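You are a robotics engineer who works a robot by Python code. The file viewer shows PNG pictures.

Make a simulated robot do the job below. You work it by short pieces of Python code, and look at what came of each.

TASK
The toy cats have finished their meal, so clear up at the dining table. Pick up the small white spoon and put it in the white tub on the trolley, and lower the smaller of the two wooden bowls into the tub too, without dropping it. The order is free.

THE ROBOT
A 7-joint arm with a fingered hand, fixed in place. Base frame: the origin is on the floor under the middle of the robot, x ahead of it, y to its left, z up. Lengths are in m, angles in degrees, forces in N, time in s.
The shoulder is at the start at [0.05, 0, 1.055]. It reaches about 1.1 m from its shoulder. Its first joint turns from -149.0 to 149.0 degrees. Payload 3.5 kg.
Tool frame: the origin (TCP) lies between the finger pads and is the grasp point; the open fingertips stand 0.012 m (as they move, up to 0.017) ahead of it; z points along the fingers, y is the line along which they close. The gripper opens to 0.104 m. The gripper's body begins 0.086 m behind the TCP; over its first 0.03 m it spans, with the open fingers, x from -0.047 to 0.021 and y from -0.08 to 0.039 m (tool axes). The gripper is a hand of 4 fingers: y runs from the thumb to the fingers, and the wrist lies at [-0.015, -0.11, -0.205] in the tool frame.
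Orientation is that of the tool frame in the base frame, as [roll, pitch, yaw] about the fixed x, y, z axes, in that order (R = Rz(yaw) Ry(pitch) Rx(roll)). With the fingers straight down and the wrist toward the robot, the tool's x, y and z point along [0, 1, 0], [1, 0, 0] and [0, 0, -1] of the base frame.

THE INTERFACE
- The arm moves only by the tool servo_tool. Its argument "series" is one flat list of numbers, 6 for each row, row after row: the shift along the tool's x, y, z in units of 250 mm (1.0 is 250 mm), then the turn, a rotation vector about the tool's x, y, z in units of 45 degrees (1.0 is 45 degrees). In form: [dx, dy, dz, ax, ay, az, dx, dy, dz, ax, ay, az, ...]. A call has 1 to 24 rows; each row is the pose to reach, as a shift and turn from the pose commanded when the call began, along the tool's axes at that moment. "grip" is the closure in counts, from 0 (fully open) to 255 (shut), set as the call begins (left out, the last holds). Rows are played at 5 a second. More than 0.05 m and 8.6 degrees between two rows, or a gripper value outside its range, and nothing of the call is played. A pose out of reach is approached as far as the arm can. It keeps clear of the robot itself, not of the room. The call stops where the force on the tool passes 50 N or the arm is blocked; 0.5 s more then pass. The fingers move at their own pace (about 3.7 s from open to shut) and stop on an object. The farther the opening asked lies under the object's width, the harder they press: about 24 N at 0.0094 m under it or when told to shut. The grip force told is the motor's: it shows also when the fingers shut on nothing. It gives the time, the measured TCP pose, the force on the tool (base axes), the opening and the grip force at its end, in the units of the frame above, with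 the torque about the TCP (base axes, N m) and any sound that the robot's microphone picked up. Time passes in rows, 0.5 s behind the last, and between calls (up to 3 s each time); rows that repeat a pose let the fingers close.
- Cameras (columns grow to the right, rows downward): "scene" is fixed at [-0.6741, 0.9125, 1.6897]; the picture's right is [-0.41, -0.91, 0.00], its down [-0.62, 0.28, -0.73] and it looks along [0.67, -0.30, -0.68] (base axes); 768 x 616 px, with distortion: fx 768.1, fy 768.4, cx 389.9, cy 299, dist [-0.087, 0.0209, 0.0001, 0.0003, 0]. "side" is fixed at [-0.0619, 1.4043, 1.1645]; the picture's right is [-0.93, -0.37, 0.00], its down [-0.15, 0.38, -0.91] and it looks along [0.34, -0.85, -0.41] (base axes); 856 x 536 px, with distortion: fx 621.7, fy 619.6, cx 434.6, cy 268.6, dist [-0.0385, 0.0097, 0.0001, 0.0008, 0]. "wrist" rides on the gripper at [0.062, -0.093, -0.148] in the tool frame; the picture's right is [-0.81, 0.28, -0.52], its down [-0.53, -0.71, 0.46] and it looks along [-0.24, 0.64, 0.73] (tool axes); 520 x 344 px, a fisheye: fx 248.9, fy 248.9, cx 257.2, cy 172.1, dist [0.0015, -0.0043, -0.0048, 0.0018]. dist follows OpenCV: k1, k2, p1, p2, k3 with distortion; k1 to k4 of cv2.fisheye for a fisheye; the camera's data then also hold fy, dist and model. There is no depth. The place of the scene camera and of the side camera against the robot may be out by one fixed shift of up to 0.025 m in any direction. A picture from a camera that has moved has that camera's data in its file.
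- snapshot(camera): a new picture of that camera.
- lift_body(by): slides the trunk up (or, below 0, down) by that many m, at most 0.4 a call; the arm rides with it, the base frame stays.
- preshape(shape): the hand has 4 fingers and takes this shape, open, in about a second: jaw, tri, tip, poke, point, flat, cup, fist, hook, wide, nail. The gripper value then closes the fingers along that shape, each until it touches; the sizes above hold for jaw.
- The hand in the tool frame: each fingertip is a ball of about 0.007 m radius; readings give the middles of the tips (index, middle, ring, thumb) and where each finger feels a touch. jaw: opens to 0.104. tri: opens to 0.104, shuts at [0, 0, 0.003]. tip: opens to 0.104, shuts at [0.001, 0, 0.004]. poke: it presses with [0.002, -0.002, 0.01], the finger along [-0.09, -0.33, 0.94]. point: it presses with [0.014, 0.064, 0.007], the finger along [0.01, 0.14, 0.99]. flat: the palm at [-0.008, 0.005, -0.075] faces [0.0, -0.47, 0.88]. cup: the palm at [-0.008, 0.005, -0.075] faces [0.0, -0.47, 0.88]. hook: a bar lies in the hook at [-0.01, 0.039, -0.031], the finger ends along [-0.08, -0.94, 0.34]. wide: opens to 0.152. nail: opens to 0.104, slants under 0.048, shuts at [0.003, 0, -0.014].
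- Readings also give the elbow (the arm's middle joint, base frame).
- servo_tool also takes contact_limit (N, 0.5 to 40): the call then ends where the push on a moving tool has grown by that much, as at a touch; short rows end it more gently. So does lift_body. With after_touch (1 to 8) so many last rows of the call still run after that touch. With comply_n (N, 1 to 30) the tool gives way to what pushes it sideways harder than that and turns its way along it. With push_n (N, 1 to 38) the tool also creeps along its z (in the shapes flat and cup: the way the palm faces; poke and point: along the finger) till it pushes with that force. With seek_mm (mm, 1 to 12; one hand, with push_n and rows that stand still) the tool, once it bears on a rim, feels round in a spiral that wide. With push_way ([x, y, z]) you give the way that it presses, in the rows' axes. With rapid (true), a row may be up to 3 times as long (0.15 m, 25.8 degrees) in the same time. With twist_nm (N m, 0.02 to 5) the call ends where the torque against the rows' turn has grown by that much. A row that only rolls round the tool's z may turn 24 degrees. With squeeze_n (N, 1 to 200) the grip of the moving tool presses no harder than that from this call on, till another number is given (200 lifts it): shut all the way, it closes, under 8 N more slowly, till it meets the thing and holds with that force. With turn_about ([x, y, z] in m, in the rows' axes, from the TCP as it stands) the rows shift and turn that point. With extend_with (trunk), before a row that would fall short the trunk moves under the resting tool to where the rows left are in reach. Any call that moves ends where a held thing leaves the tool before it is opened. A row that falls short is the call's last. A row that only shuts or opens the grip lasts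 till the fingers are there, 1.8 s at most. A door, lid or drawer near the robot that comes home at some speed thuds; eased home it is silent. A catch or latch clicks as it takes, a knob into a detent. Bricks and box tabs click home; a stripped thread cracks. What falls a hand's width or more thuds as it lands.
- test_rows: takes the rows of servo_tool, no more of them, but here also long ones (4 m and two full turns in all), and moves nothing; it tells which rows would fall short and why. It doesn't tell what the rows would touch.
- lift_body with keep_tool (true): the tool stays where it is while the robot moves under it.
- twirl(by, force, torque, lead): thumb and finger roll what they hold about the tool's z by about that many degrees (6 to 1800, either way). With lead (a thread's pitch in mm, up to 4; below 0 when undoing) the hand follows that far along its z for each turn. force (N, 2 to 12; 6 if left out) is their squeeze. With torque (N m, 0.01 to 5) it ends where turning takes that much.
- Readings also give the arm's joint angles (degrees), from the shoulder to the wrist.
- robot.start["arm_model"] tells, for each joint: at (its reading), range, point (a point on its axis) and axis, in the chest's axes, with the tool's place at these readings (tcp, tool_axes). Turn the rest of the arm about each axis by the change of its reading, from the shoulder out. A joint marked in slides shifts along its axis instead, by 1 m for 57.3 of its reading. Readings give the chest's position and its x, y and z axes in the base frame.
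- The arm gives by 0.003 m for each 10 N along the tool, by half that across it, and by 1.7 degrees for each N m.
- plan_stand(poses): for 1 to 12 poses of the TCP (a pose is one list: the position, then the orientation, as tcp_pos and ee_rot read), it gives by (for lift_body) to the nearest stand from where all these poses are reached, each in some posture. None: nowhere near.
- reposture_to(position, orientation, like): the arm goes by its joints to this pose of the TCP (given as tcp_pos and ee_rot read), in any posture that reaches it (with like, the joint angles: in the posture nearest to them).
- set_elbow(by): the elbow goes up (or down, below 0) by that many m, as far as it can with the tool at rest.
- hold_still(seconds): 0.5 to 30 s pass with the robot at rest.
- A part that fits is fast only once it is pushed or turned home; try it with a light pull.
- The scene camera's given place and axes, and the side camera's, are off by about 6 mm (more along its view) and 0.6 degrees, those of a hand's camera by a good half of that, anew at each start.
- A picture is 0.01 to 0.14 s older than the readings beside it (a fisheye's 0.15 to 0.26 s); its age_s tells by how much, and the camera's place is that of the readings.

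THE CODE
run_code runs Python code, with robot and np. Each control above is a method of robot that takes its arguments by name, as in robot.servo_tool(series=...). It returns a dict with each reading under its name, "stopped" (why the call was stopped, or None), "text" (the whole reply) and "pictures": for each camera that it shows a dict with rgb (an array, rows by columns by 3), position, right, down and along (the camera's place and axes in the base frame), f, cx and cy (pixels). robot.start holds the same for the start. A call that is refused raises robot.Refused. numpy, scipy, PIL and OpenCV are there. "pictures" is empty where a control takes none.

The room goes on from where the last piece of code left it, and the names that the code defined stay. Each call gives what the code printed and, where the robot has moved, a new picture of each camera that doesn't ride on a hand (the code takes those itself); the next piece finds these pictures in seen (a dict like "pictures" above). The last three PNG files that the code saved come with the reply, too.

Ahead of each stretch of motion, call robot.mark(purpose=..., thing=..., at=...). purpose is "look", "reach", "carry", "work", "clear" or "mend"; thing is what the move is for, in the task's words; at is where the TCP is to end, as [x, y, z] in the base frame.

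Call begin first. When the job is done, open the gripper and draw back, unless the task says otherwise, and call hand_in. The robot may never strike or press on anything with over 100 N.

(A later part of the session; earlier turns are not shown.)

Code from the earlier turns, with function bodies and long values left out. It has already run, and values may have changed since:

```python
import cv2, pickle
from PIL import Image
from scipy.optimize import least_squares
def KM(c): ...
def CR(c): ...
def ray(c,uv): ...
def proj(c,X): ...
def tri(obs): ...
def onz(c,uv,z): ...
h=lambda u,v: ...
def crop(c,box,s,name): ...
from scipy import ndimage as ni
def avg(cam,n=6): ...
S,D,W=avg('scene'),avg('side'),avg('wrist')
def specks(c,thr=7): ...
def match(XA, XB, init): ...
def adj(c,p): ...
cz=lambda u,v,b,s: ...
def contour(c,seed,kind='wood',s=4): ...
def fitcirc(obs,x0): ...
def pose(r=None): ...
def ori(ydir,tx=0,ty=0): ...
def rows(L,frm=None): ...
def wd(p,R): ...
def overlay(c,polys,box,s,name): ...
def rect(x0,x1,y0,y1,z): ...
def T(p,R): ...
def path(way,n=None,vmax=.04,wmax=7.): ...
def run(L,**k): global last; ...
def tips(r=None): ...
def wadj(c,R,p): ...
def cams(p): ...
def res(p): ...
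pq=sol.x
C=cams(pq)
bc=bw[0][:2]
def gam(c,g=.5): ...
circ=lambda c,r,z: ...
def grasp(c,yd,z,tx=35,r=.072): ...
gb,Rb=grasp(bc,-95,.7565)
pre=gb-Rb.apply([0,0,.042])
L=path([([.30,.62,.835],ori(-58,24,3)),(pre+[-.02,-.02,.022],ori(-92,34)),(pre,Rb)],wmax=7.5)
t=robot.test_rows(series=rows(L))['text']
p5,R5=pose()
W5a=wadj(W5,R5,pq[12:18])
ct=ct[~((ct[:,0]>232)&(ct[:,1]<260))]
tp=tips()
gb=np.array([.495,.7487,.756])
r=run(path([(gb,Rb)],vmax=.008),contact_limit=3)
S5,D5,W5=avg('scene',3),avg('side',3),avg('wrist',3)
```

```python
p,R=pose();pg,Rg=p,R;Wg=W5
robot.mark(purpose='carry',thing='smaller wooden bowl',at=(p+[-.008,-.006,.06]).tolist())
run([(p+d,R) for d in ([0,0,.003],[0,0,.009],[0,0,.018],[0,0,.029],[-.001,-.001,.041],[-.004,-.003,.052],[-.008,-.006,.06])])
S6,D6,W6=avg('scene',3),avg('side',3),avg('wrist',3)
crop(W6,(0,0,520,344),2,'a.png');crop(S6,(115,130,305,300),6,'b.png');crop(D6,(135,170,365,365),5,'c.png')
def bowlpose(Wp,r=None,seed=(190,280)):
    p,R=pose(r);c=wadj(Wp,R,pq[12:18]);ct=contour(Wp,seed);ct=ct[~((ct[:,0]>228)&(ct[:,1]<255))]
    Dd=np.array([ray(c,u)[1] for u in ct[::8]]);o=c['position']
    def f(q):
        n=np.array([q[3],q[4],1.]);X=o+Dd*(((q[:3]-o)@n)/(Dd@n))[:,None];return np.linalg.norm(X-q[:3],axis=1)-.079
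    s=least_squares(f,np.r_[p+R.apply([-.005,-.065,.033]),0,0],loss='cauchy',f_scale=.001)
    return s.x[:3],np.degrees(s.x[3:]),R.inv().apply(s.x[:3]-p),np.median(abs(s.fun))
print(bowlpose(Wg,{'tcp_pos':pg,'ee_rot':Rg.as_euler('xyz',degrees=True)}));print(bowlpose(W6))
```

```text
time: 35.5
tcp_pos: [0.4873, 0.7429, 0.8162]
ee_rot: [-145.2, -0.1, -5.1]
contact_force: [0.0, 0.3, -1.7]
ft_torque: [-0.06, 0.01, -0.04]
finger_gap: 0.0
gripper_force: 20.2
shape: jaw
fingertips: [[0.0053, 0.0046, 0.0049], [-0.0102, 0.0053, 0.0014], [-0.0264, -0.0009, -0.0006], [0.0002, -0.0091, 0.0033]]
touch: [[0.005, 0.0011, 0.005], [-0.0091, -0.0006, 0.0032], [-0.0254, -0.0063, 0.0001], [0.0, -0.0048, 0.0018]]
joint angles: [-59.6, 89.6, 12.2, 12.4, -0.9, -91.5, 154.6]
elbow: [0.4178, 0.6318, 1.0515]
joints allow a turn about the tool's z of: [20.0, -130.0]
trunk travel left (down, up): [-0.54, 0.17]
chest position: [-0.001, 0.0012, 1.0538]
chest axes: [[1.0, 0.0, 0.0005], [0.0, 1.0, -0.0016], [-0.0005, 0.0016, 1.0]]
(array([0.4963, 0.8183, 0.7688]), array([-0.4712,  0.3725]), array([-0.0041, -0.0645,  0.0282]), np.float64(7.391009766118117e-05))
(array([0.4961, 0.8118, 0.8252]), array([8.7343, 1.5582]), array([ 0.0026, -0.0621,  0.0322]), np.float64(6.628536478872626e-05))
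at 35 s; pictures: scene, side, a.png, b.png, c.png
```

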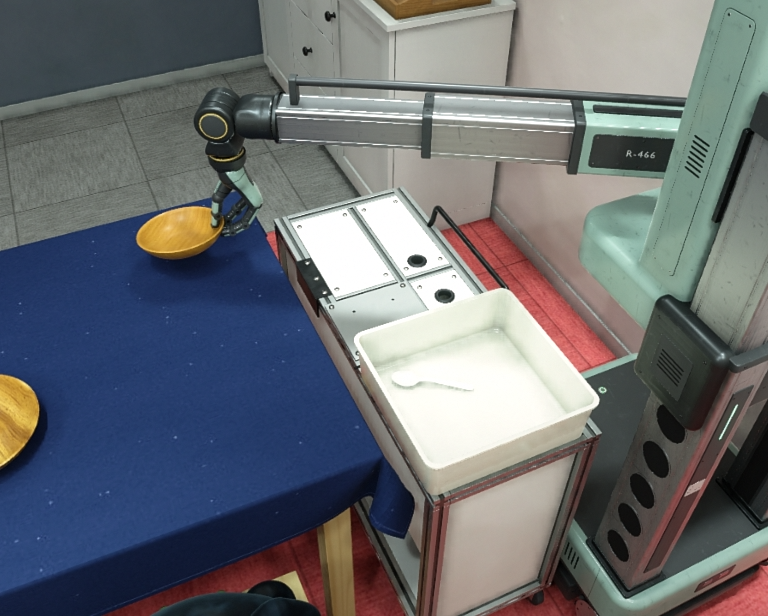

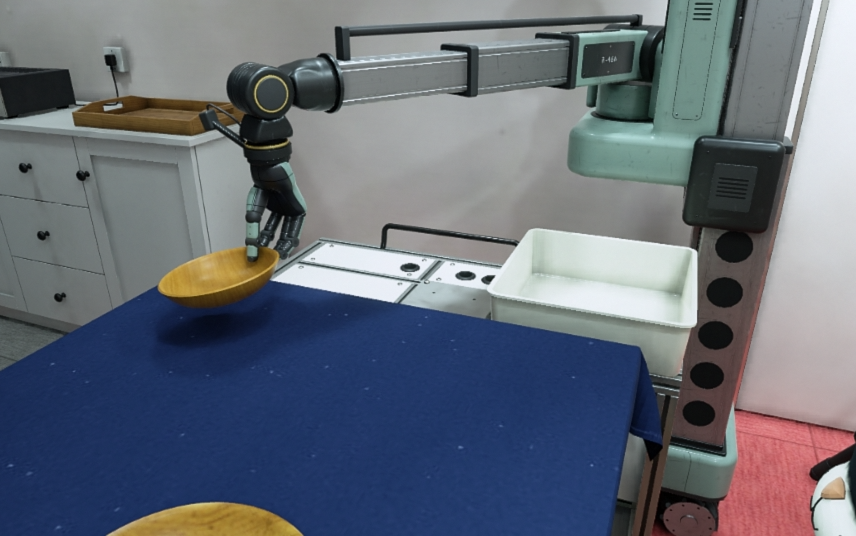

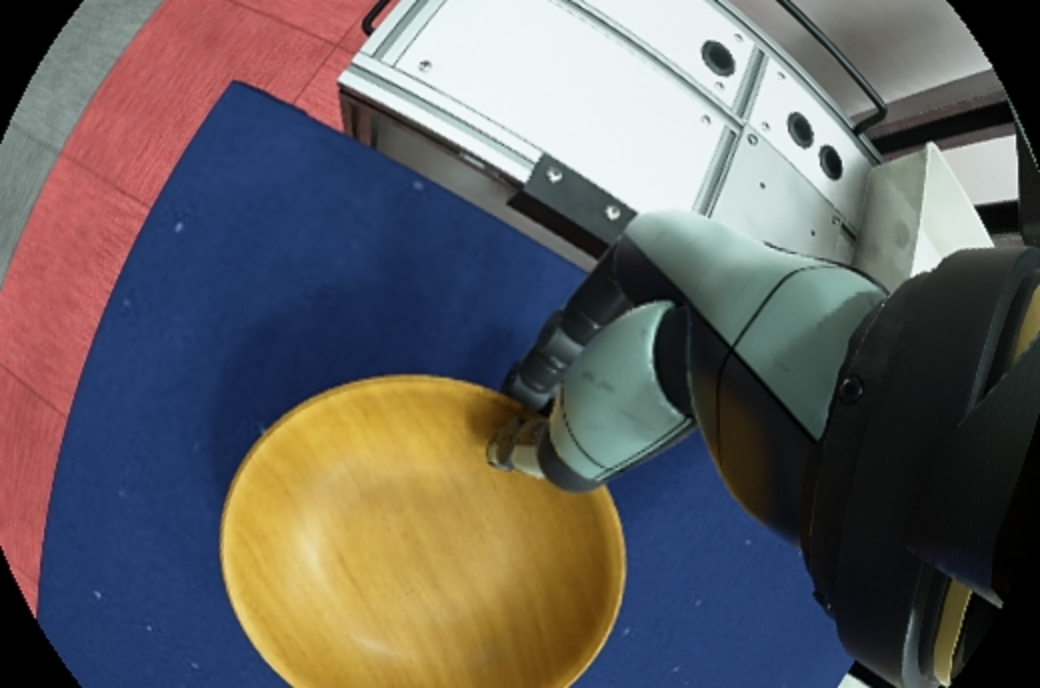

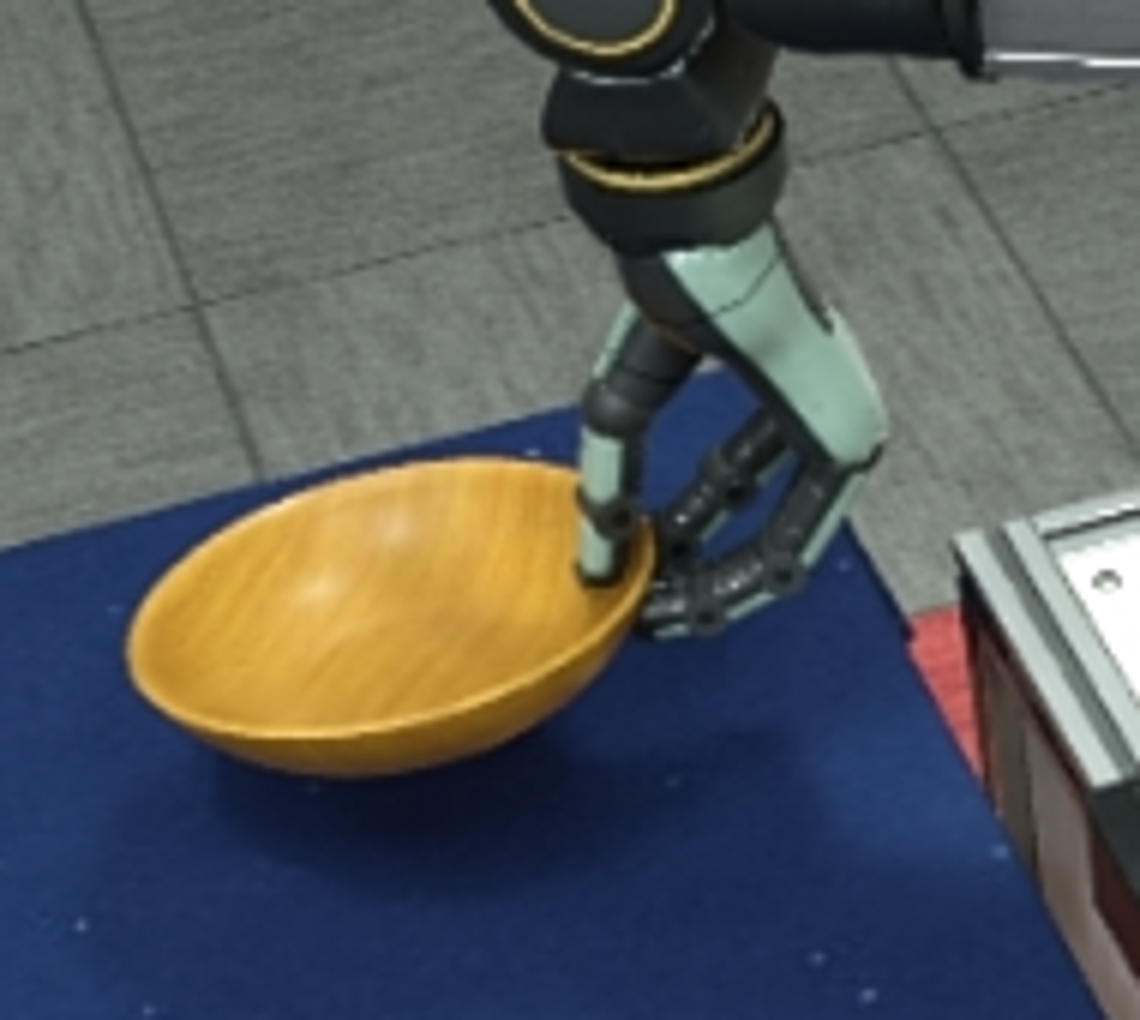

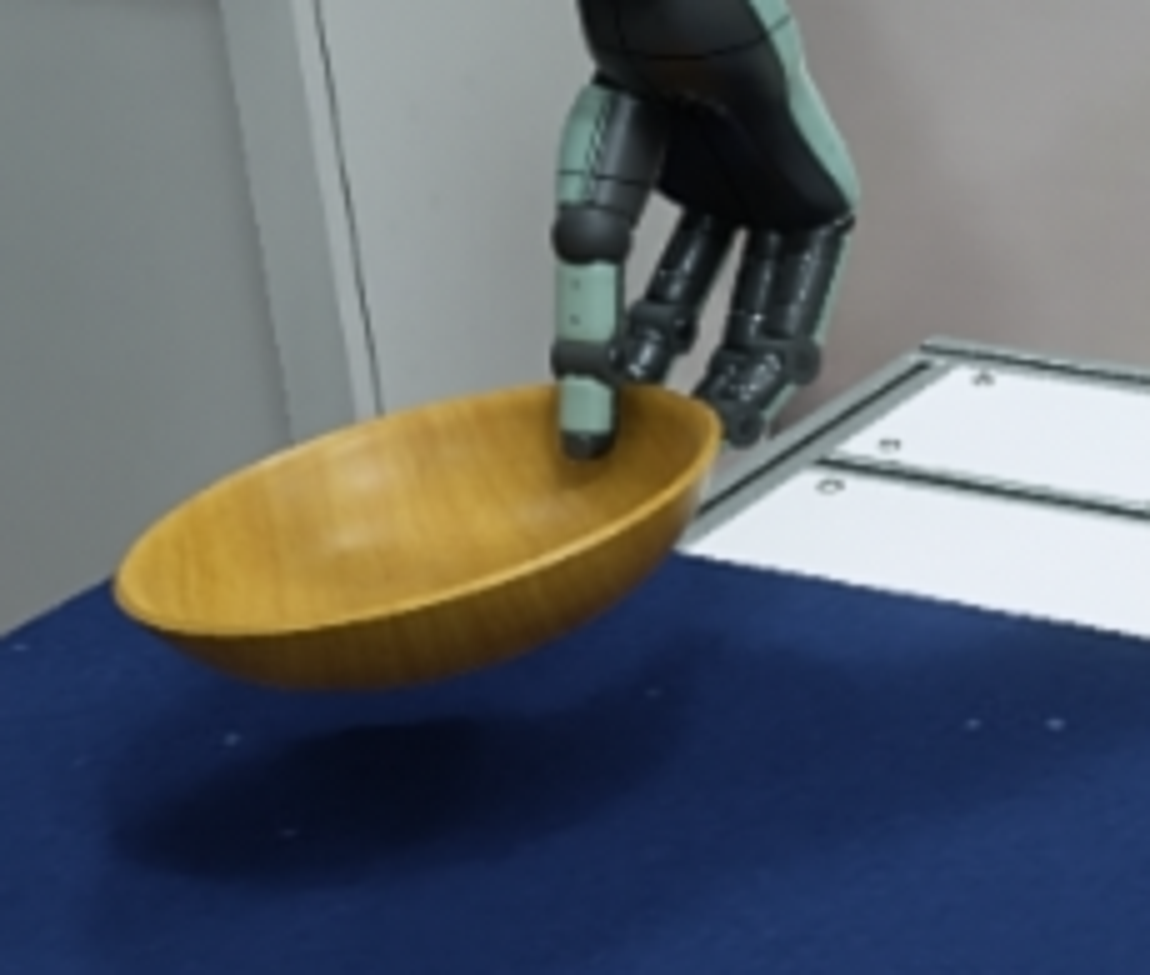

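```python
print(bowlpose(avg('wrist',2)))
Rh=ori(-72,33);Rd=ori(-72,35)
L=path([([.27,.56,.826],ori(-84,35)),([.027,.431,.815],Rh)],vmax=.03)
t=robot.test_rows(series=rows(L))['text'];print(len(L),t)
t2=robot.test_rows(series=rows([L[8],L[16],L[-1],([.026,.431,.76],ori(-72,34)),([.026,.431,.71],Rd),([.026,.431,.68],Rd)]))['text'];print(t2)
if 'every row' in t and 'every row' in t2:
    robot.mark(purpose='carry',thing='smaller wooden bowl',at=[.026,.431,.685])
    run(L)
    S6,D6,W6=avg('scene',3),avg('side',3),avg('wrist',3);print(bowlpose(W6))
    crop(W6,(0,0,520,344),2,'a.png');crop(S6,(330,240,620,520),3,'b.png');crop(D6,(470,130,720,380),4,'c.png')
```

```text
(array([0.4961, 0.8118, 0.8252]), array([8.7877, 1.5897]), array([ 0.0027, -0.0621,  0.0322]), np.float64(6.490903945567672e-05))
23 every row is in reach
fingertips at the last pose, as now bent (base frame): [[0.032, 0.43, 0.808], [0.018, 0.423, 0.81], [0.001, 0.421, 0.816], [0.024, 0.438, 0.817]]
every row is in reach
fingertips at the last pose, as now bent (base frame): [[0.031, 0.43, 0.673], [0.016, 0.424, 0.675], [0.0, 0.422, 0.681], [0.023, 0.439, 0.683]]
time: 40.4
tcp_pos: [0.0275, 0.4304, 0.8143]
ee_rot: [-147.0, -0.2, 18.1]
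contact_force: [0.2, 0.1, -1.7]
ft_torque: [-0.06, 0.0, 0.04]
finger_gap: 0.0
gripper_force: 19.6
shape: jaw
fingertips: [[0.0053, 0.0046, 0.0049], [-0.0112, 0.0048, 0.0031], [-0.0265, 0.0006, -0.0005], [0.0002, -0.0091, 0.0033]]
touch: [[0.0053, 0.0012, 0.0044], [-0.0093, -0.0003, 0.0043], [-0.0261, -0.0046, 0.0008], [-0.0008, -0.0041, 0.0025]]
joint angles: [-94.3, 89.0, 0.1, 0.3, -1.0, -92.7, 166.3]
elbow: [0.0252, 0.3086, 1.0504]
joints allow a turn about the tool's z of: [10.0, 0.0]
trunk travel left (down, up): [-0.54, 0.17]
chest position: [-0.0008, 0.0015, 1.0544]
chest axes: [[1.0, 0.0, 0.0011], [0.0, 1.0, -0.001], [-0.0011, 0.001, 1.0]]
(array([0.0068, 0.4822, 0.8742]), array([-0.2201, 24.8301]), array([-0.0034, -0.0793, -0.0199]), np.float64(0.0005972992864383686))
at 40 s; pictures: scene, side, a.png, b.png, c.png
```

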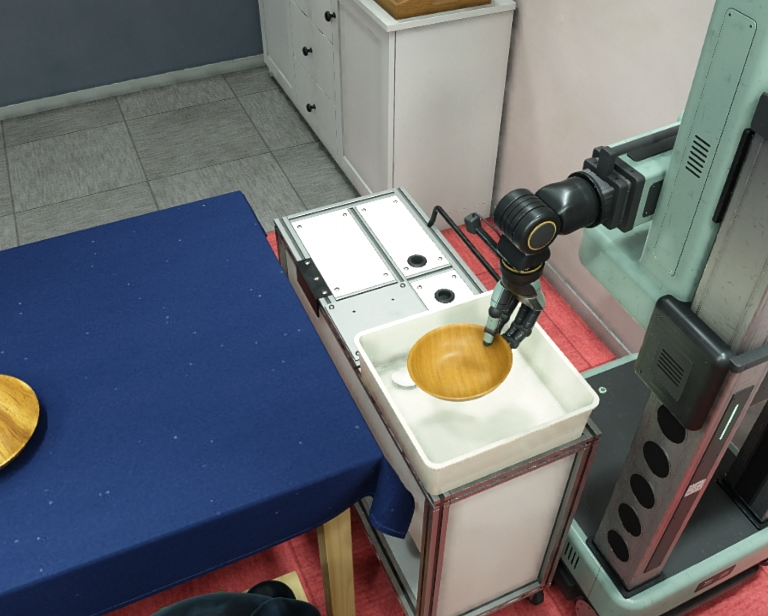

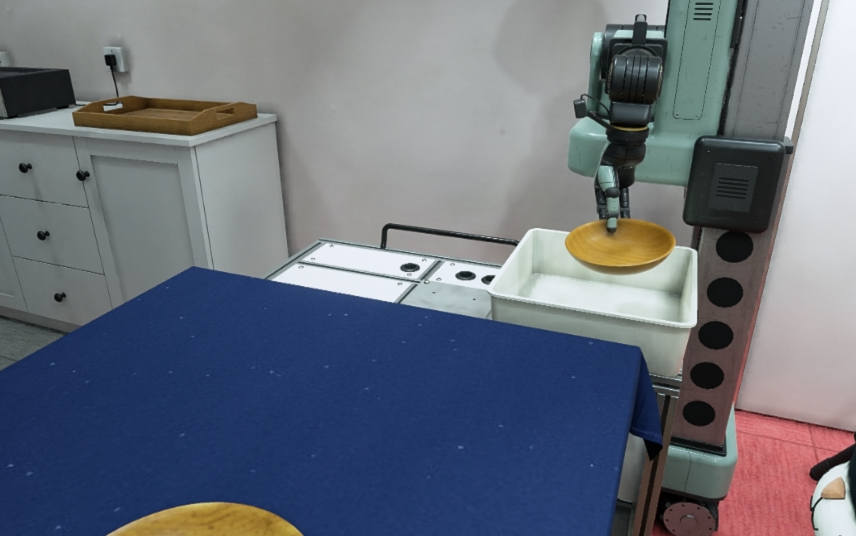

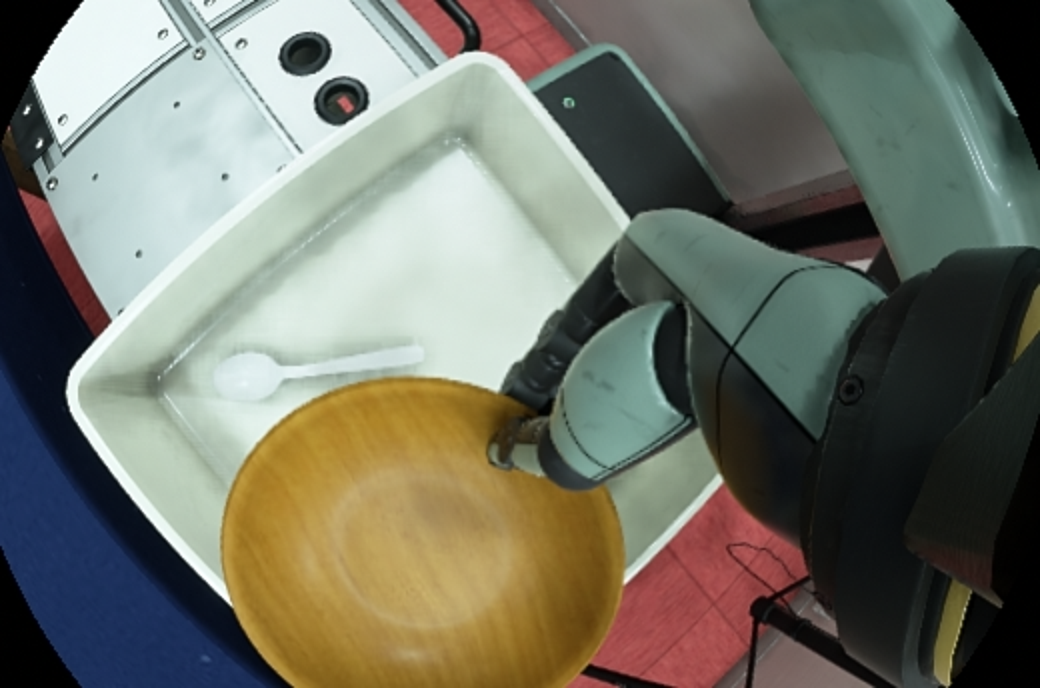

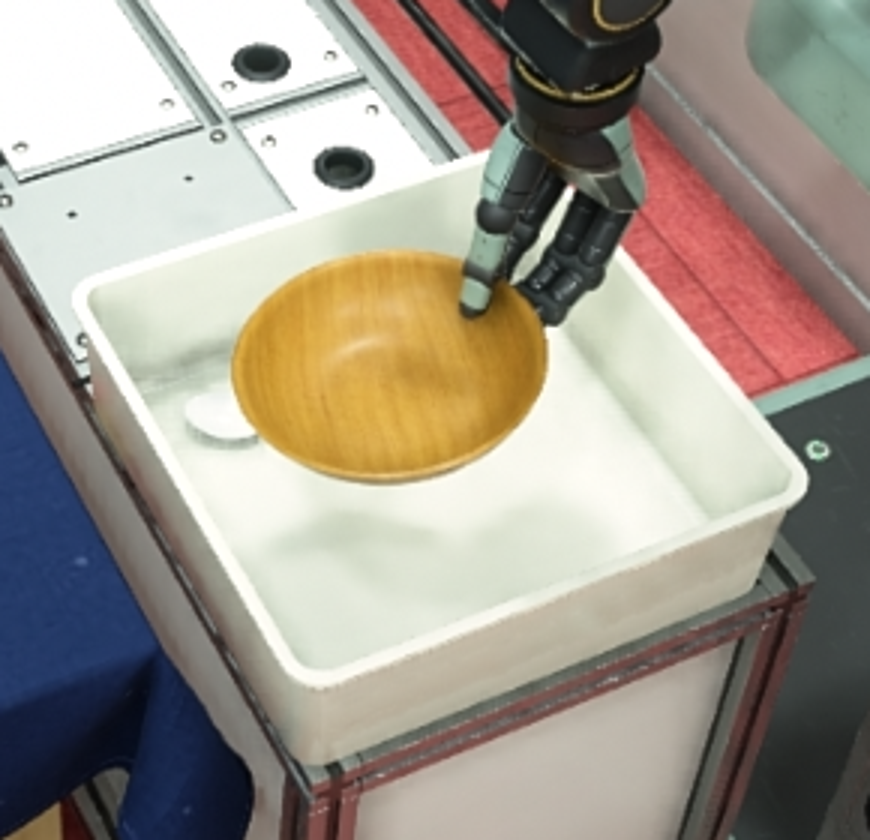

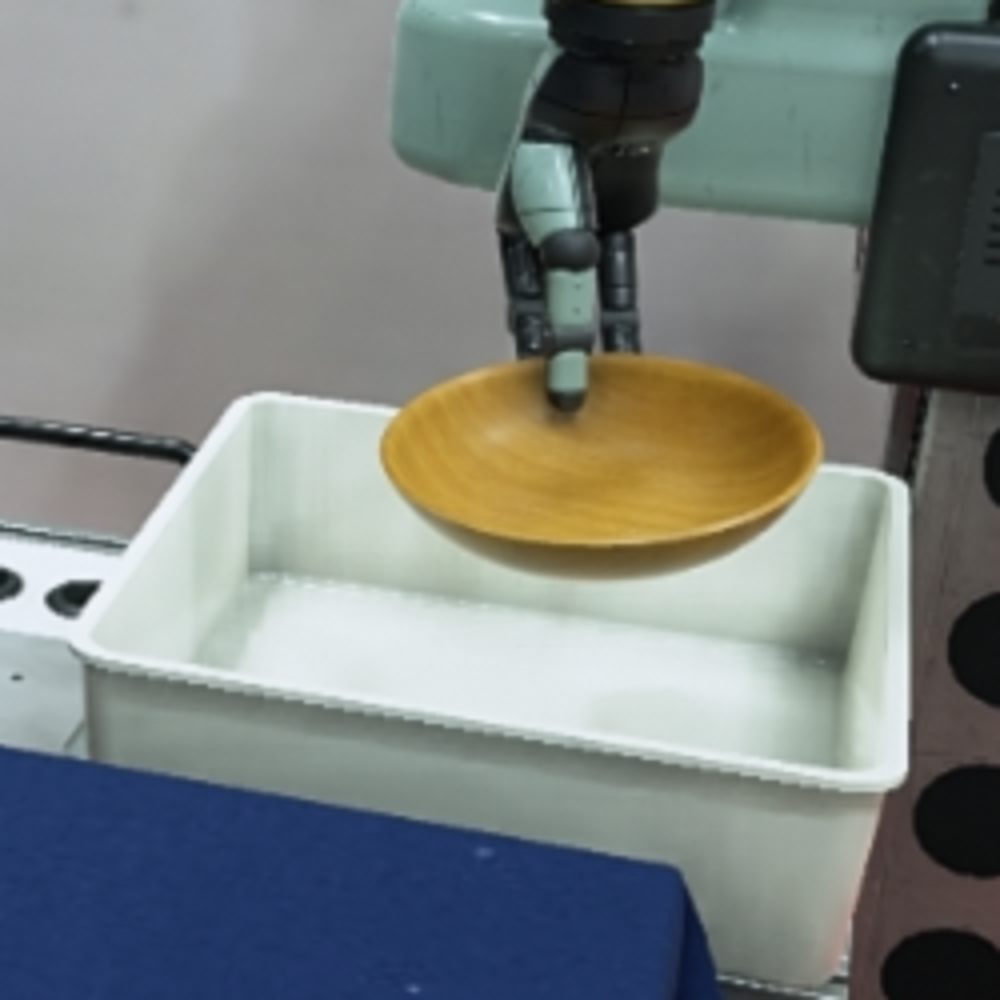

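```python
def contour(c,seed,kind='wood',s=4):
    a=cv2.resize(c['rgb'],None,fx=s,fy=s,interpolation=cv2.INTER_CUBIC).astype(int)
    m=(a[...,0]>a[...,2]+45)&(a[...,1]>a[...,2]+25)
    m=ni.binary_fill_holes(m);l,_=ni.label(m);m=(l==l[int(seed[1]*s),int(seed[0]*s)])
    ct=max(cv2.findContours(m.astype(np.uint8),cv2.RETR_EXTERNAL,cv2.CHAIN_APPROX_NONE)[0],key=len)[:,0]
    ct=(ct+.5)/s-.5;H,Wd=c['rgb'].shape[:2]
    return ct[(ct[:,0]>1)&(ct[:,1]>1)&(ct[:,0]<Wd-2)&(ct[:,1]<H-2)]
b=bowlpose(W6);print(b)
L=path([([.026,.432,.706],Rd)],vmax=.018)
L2=[([.026,.432,z],Rd) for z in (.701,.697,.694,.691,.689,.687,.685,.684,.683)]
t=robot.test_rows(series=rows(L+L2))['text'];print(len(L),t)
if 'every row' in t and b[0][1]<.505:
    robot.mark(purpose='carry',thing='smaller wooden bowl',at=[.026,.432,.685])
    r=run(L)
    if not r['stopped']: run(L2,contact_limit=3)
    S6,D6,W6=avg('scene',3),avg('side',3),avg('wrist',3);print(bowlpose(W6),tips())
    crop(W6,(0,0,520,344),2,'a.png');crop(S6,(330,240,620,520),3,'b.png');crop(D6,(470,130,720,380),4,'c.png')
```

```text
(array([0.007 , 0.4972, 0.8214]), array([5.8659, 6.3709]), array([ 0.0013, -0.0625,  0.0321]), np.float64(8.029672419937461e-05))
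8 every row is in reach
fingertips at the last pose, as now bent (base frame): [[0.03, 0.432, 0.677], [0.015, 0.426, 0.678], [-0.001, 0.423, 0.684], [0.022, 0.44, 0.686]]
time: 42.4
tcp_pos: [0.0241, 0.432, 0.707]
ee_rot: [-145.0, 0.4, 18.0]
contact_force: [-0.2, 0.0, -1.7]
ft_torque: [-0.09, -0.03, 0.03]
finger_gap: 0.0
gripper_force: 19.6
shape: jaw
fingertips: [[0.0053, 0.0046, 0.0049], [-0.0112, 0.0048, 0.0031], [-0.0265, 0.0006, -0.0005], [0.0002, -0.0091, 0.0033]]
touch: [[0.0046, 0.0007, 0.0054], [-0.0098, -0.0001, 0.0038], [-0.0265, -0.0053, 0.0008], [0.0003, -0.0036, 0.0016]]
joint angles: [-94.2, 73.9, 0.4, 0.6, -0.1, -76.0, 166.2]
elbow: [0.0258, 0.3041, 0.9665]
joints allow a turn about the tool's z of: [10.0, 0.0]
trunk travel left (down, up): [-0.54, 0.17]
chest position: [-0.0008, 0.0015, 1.0544]
chest axes: [[1.0, 0.0, 0.0011], [0.0, 1.0, -0.001], [-0.0011, 0.001, 1.0]]
time: 44.6
tcp_pos: [0.026, 0.4318, 0.6825]
ee_rot: [-144.8, 0.0, 18.1]
contact_force: [0.5, -1.2, 0.0]
ft_torque: [0.01, -0.04, -0.03]
finger_gap: 0.0
gripper_force: 20.1
shape: jaw
fingertips: [[0.0053, 0.0046, 0.0049], [-0.0112, 0.0048, 0.0031], [-0.0276, 0.0006, -0.0002], [0.0002, -0.0091, 0.0033]]
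touch: [[0.0048, 0.0008, 0.0052], [-0.0093, 0.0002, 0.003], [-0.0264, -0.0051, 0.0007], [0.0, -0.0049, 0.0032]]
joint angles: [-94.0, 70.8, 0.6, 0.8, -0.4, -72.6, 166.1]
elbow: [0.0294, 0.3065, 0.9492]
joints allow a turn about the tool's z of: [10.0, 0.0]
trunk travel left (down, up): [-0.54, 0.17]
chest position: [-0.0008, 0.0014, 1.0544]
chest axes: [[1.0, 0.0, 0.0011], [0.0, 1.0, -0.001], [-0.0011, 0.001, 1.0]]
(array([0.0079, 0.4972, 0.6979]), array([ 6.6266, -0.3235]), array([ 0.0031, -0.0643,  0.0265]), np.float64(7.786410969803925e-05)) [[ 0.0313  0.4326  0.6758]
 [ 0.016   0.4263  0.6772]
 [-0.      0.4226  0.6823]
 [ 0.0233  0.4407  0.685 ]]
at 45 s; pictures: scene, side, a.png, b.png, c.png
```

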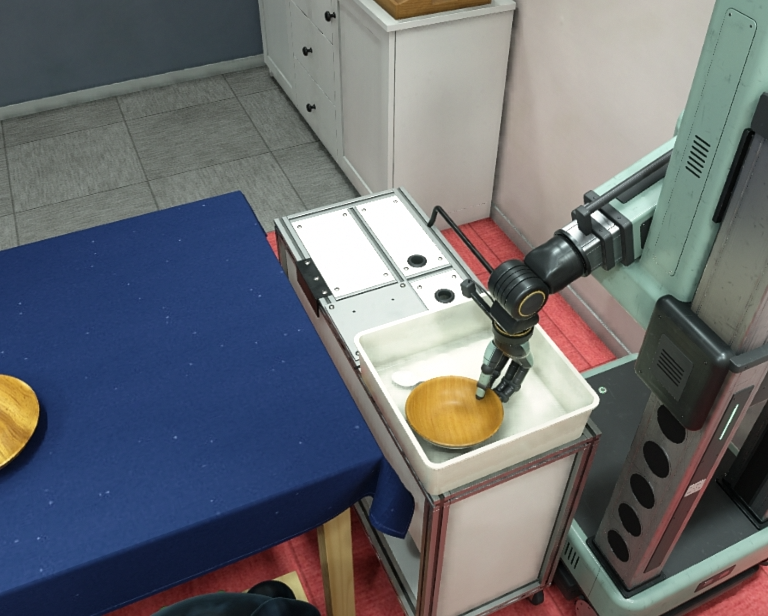

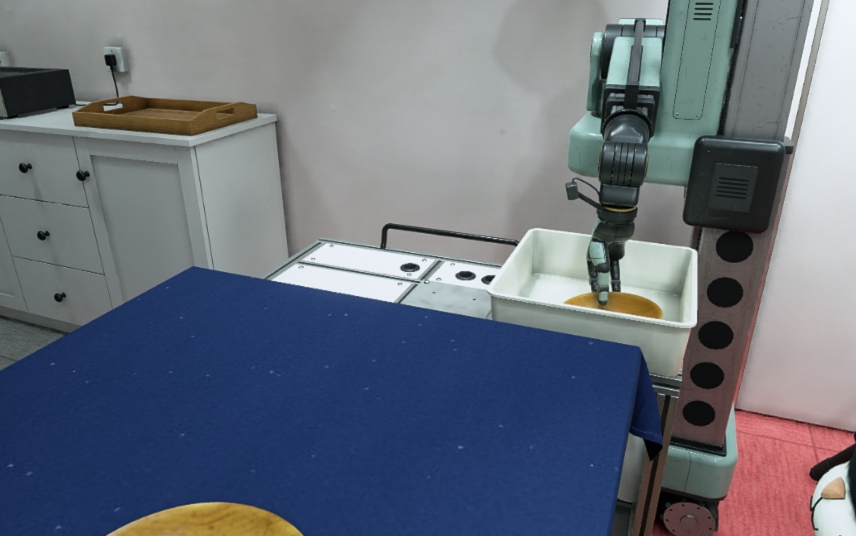

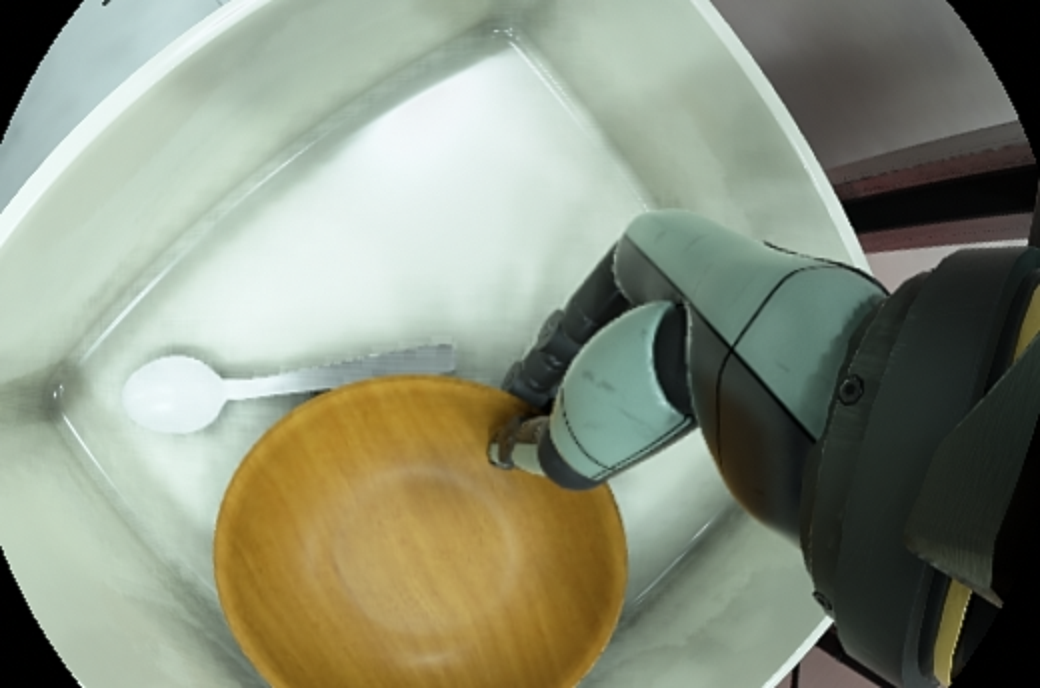

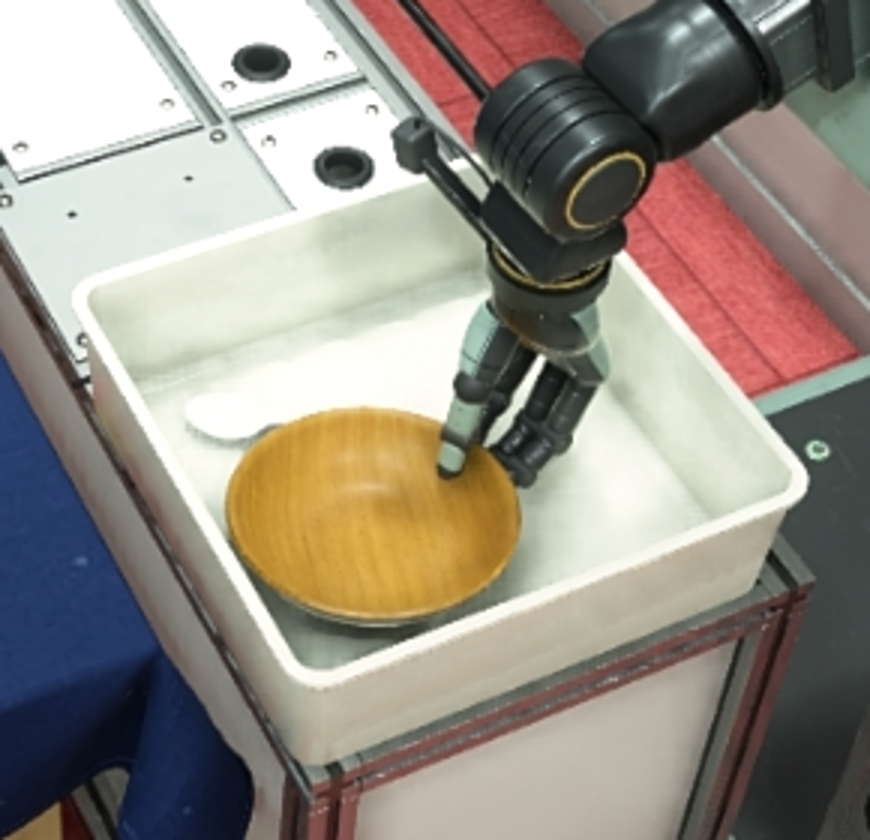

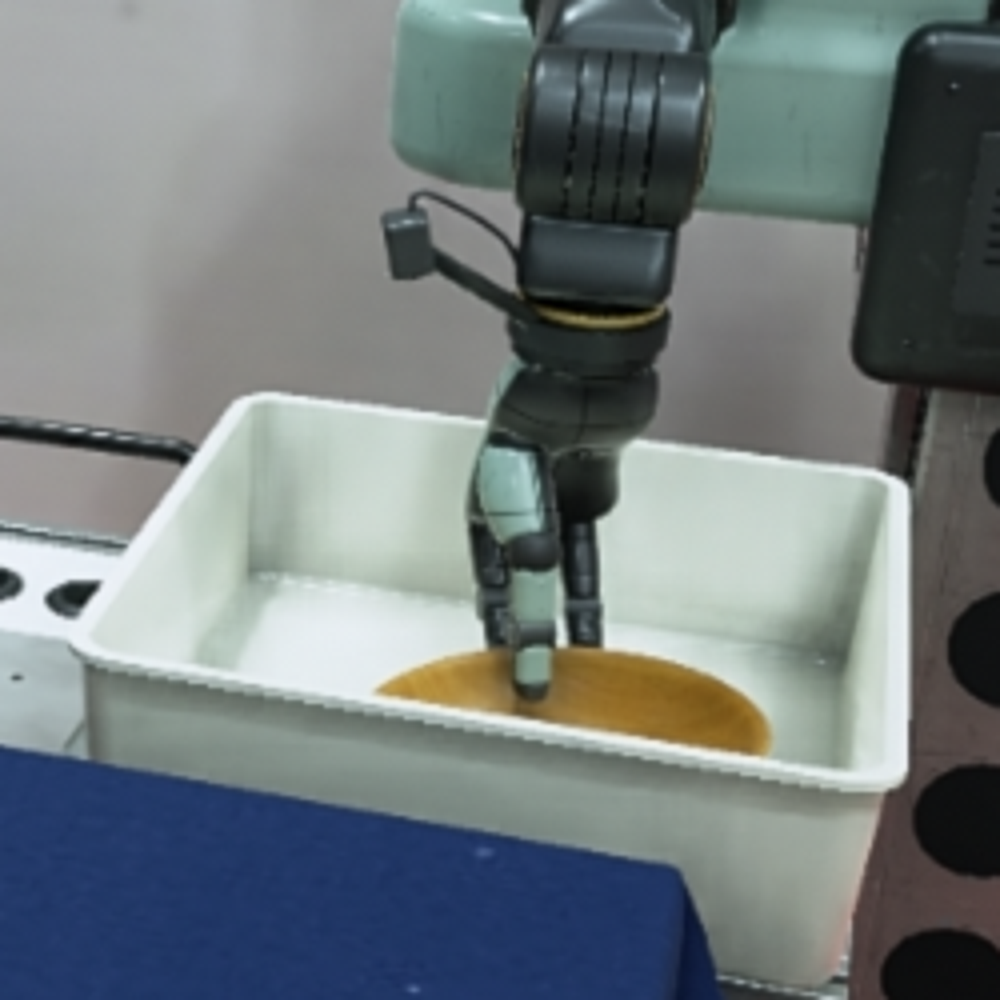

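```python
p,R=pose();back=-R.apply([0,0,1]);up=np.array([0,0,1.])
L=[(p+.0005*up,R),(p+.0015*up,R),(p+.002*up,R),(p+.0025*up,R),(p+.0025*up+.002*back,R),(p+.0025*up+.007*back,ori(-72,34)),(p+.003*up+.015*back+[.001,0,0],ori(-72,32)),(p+.007*up+.024*back+[.003,0,0],ori(-71,30))]
q=L[-1][0]
L+=[(q+[.004,-.002,.018],ori(-70,28)),(q+[.01,-.002,.044],ori(-69,26)),(q+[.018,0,.074],ori(-67,24)),(q+[.028,.004,.104],ori(-65,22))]
end=q+[.075,.03,.20]
t=robot.test_rows(series=rows(L+[(end,ori(-58,18))]))['text'];print(t)
if 'every row' in t:
    robot.mark(purpose='clear',thing='smaller wooden bowl',at=end.tolist())
    r=run(L,grip=200)
    if not r['stopped'] and 'touch' not in r:
        run(path([(end,ori(-58,18))],n=10),grip=0,squeeze_n=200)
S7,D7,W7=avg('scene',3),avg('side',3),avg('wrist',3)
crop(W7,(0,0,520,344),2,'a.png');crop(S7,(330,240,620,520),3,'b.png')
Image.fromarray(np.clip(abs(S7['rgb'].astype(int)-S['rgb'])*3,0,255).astype(np.uint8)).save('c.png')
```

```text
every row is in reach
fingertips at the last pose, as now bent (base frame): [[0.115, 0.448, 0.903], [0.102, 0.439, 0.905], [0.086, 0.432, 0.909], [0.104, 0.456, 0.909]]
time: 48.5
tcp_pos: [0.0621, 0.4218, 0.8134]
ee_rot: [-158.0, -0.1, 25.1]
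contact_force: [0.6, -0.3, 1.0]
ft_torque: [-0.02, -0.03, 0.0]
finger_gap: 0.0238
gripper_force: 0.1
shape: jaw
fingertips: [[0.0069, 0.0187, 0.0042], [-0.0107, 0.0178, 0.0041], [-0.0266, 0.019, -0.0004], [0.0003, -0.0188, 0.0019]]
joint angles: [-91.5, 88.9, 1.0, 1.2, -6.1, -102.5, 155.8]
elbow: [0.0432, 0.3393, 1.0444]
joints allow a turn about the tool's z of: [20.0, -20.0]
trunk travel left (down, up): [-0.54, 0.17]
chest position: [-0.0008, 0.0015, 1.0543]
chest axes: [[1.0, 0.0, 0.0011], [0.0, 1.0, -0.001], [-0.0011, 0.001, 1.0]]
time: 50.9
tcp_pos: [0.1083, 0.4498, 0.9081]
ee_rot: [-161.7, -0.1, 31.9]
contact_force: [0.8, 0.6, -0.1]
ft_torque: [0.0, 0.01, 0.04]
finger_gap: 0.0985
gripper_force: 0.0
shape: jaw
fingertips: [[0.0056, 0.0581, 0.0034], [-0.011, 0.0589, 0.0036], [-0.028, 0.0594, 0.0001], [-0.0005, -0.0599, 0.0021]]
joint angles: [-87.1, 100.0, 2.3, 2.4, -11.7, -115.0, 141.6]
elbow: [0.0702, 0.3765, 1.121]
joints allow a turn about the tool's z of: [0.0, -40.0]
trunk travel left (down, up): [-0.54, 0.17]
chest position: [-0.0007, 0.0015, 1.0544]
chest axes: [[1.0, 0.0, 0.001], [0.0, 1.0, -0.0011], [-0.001, 0.0011, 1.0]]
at 51 s; pictures: scene, side, a.png, b.png, c.png
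```

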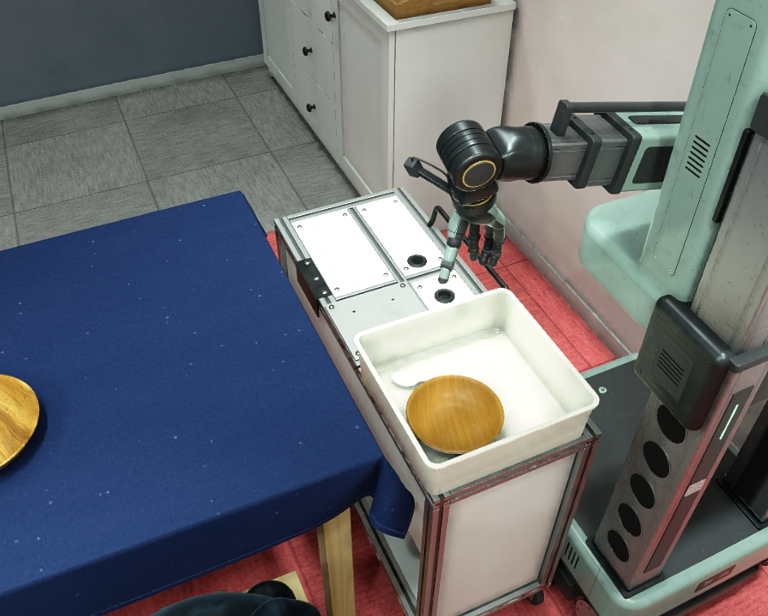

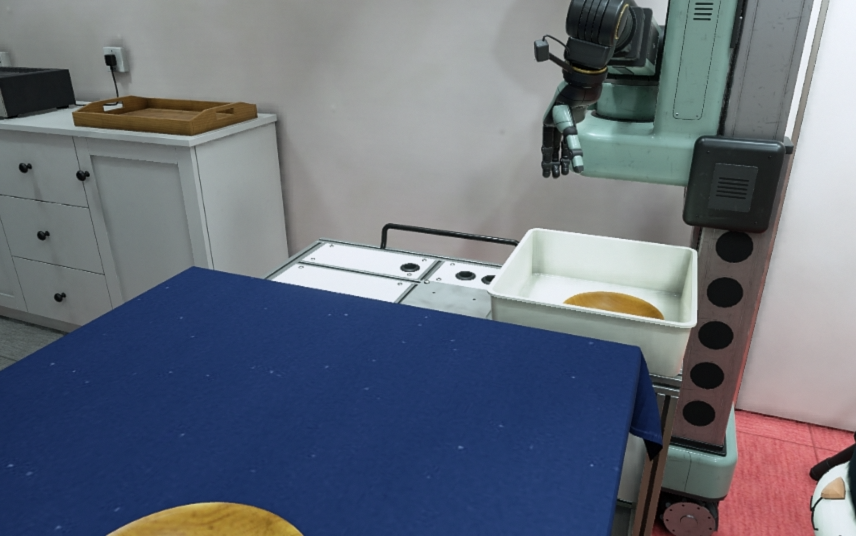

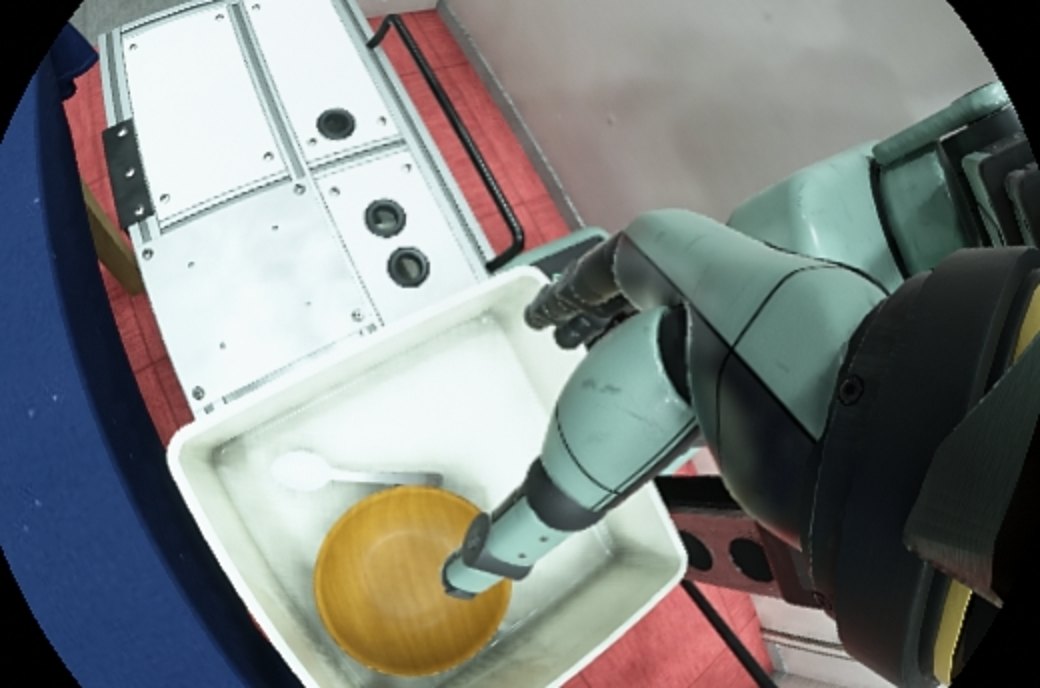

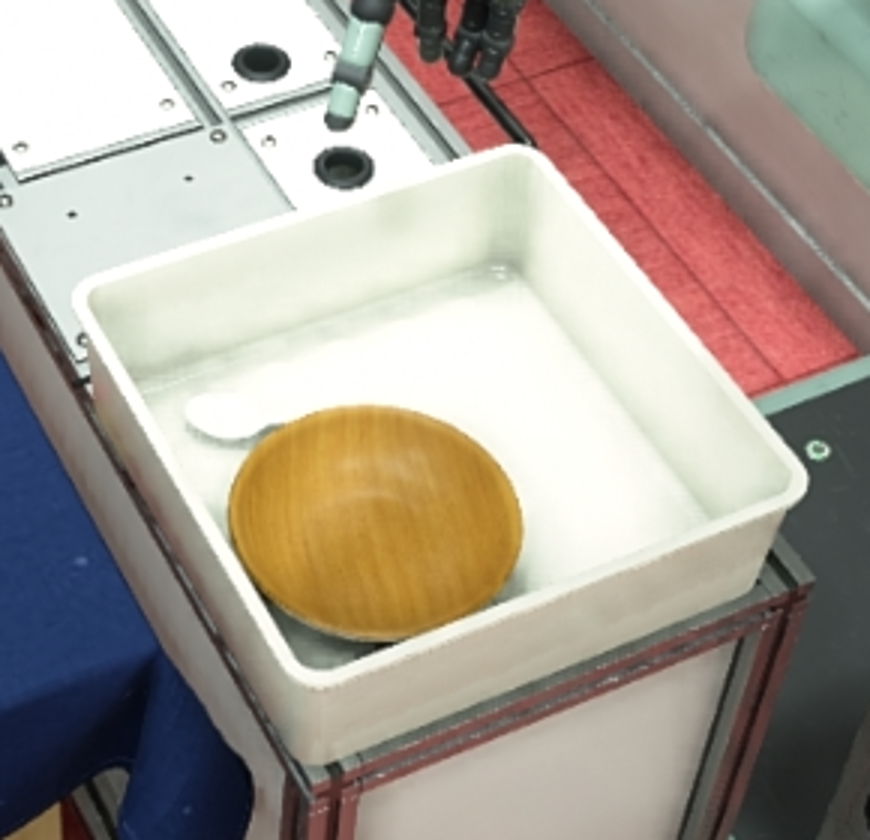

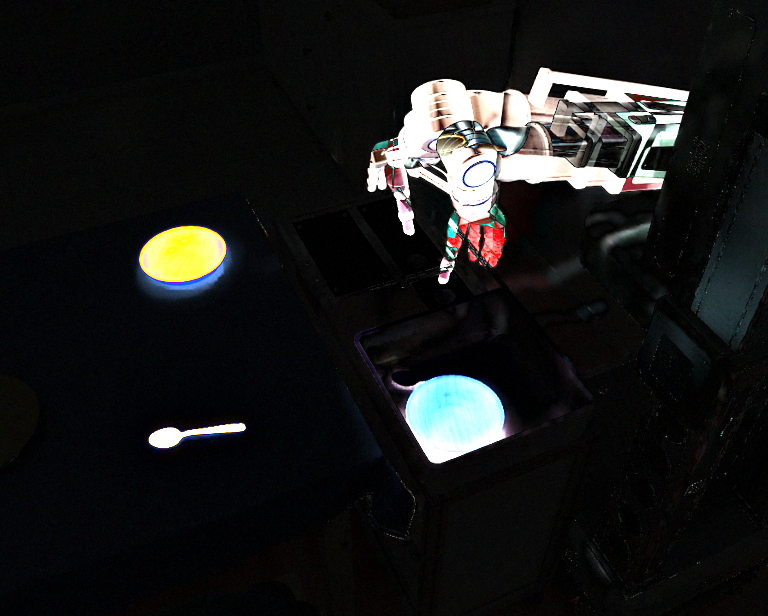

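Request:
hand_in()

```text
Handed in.
```

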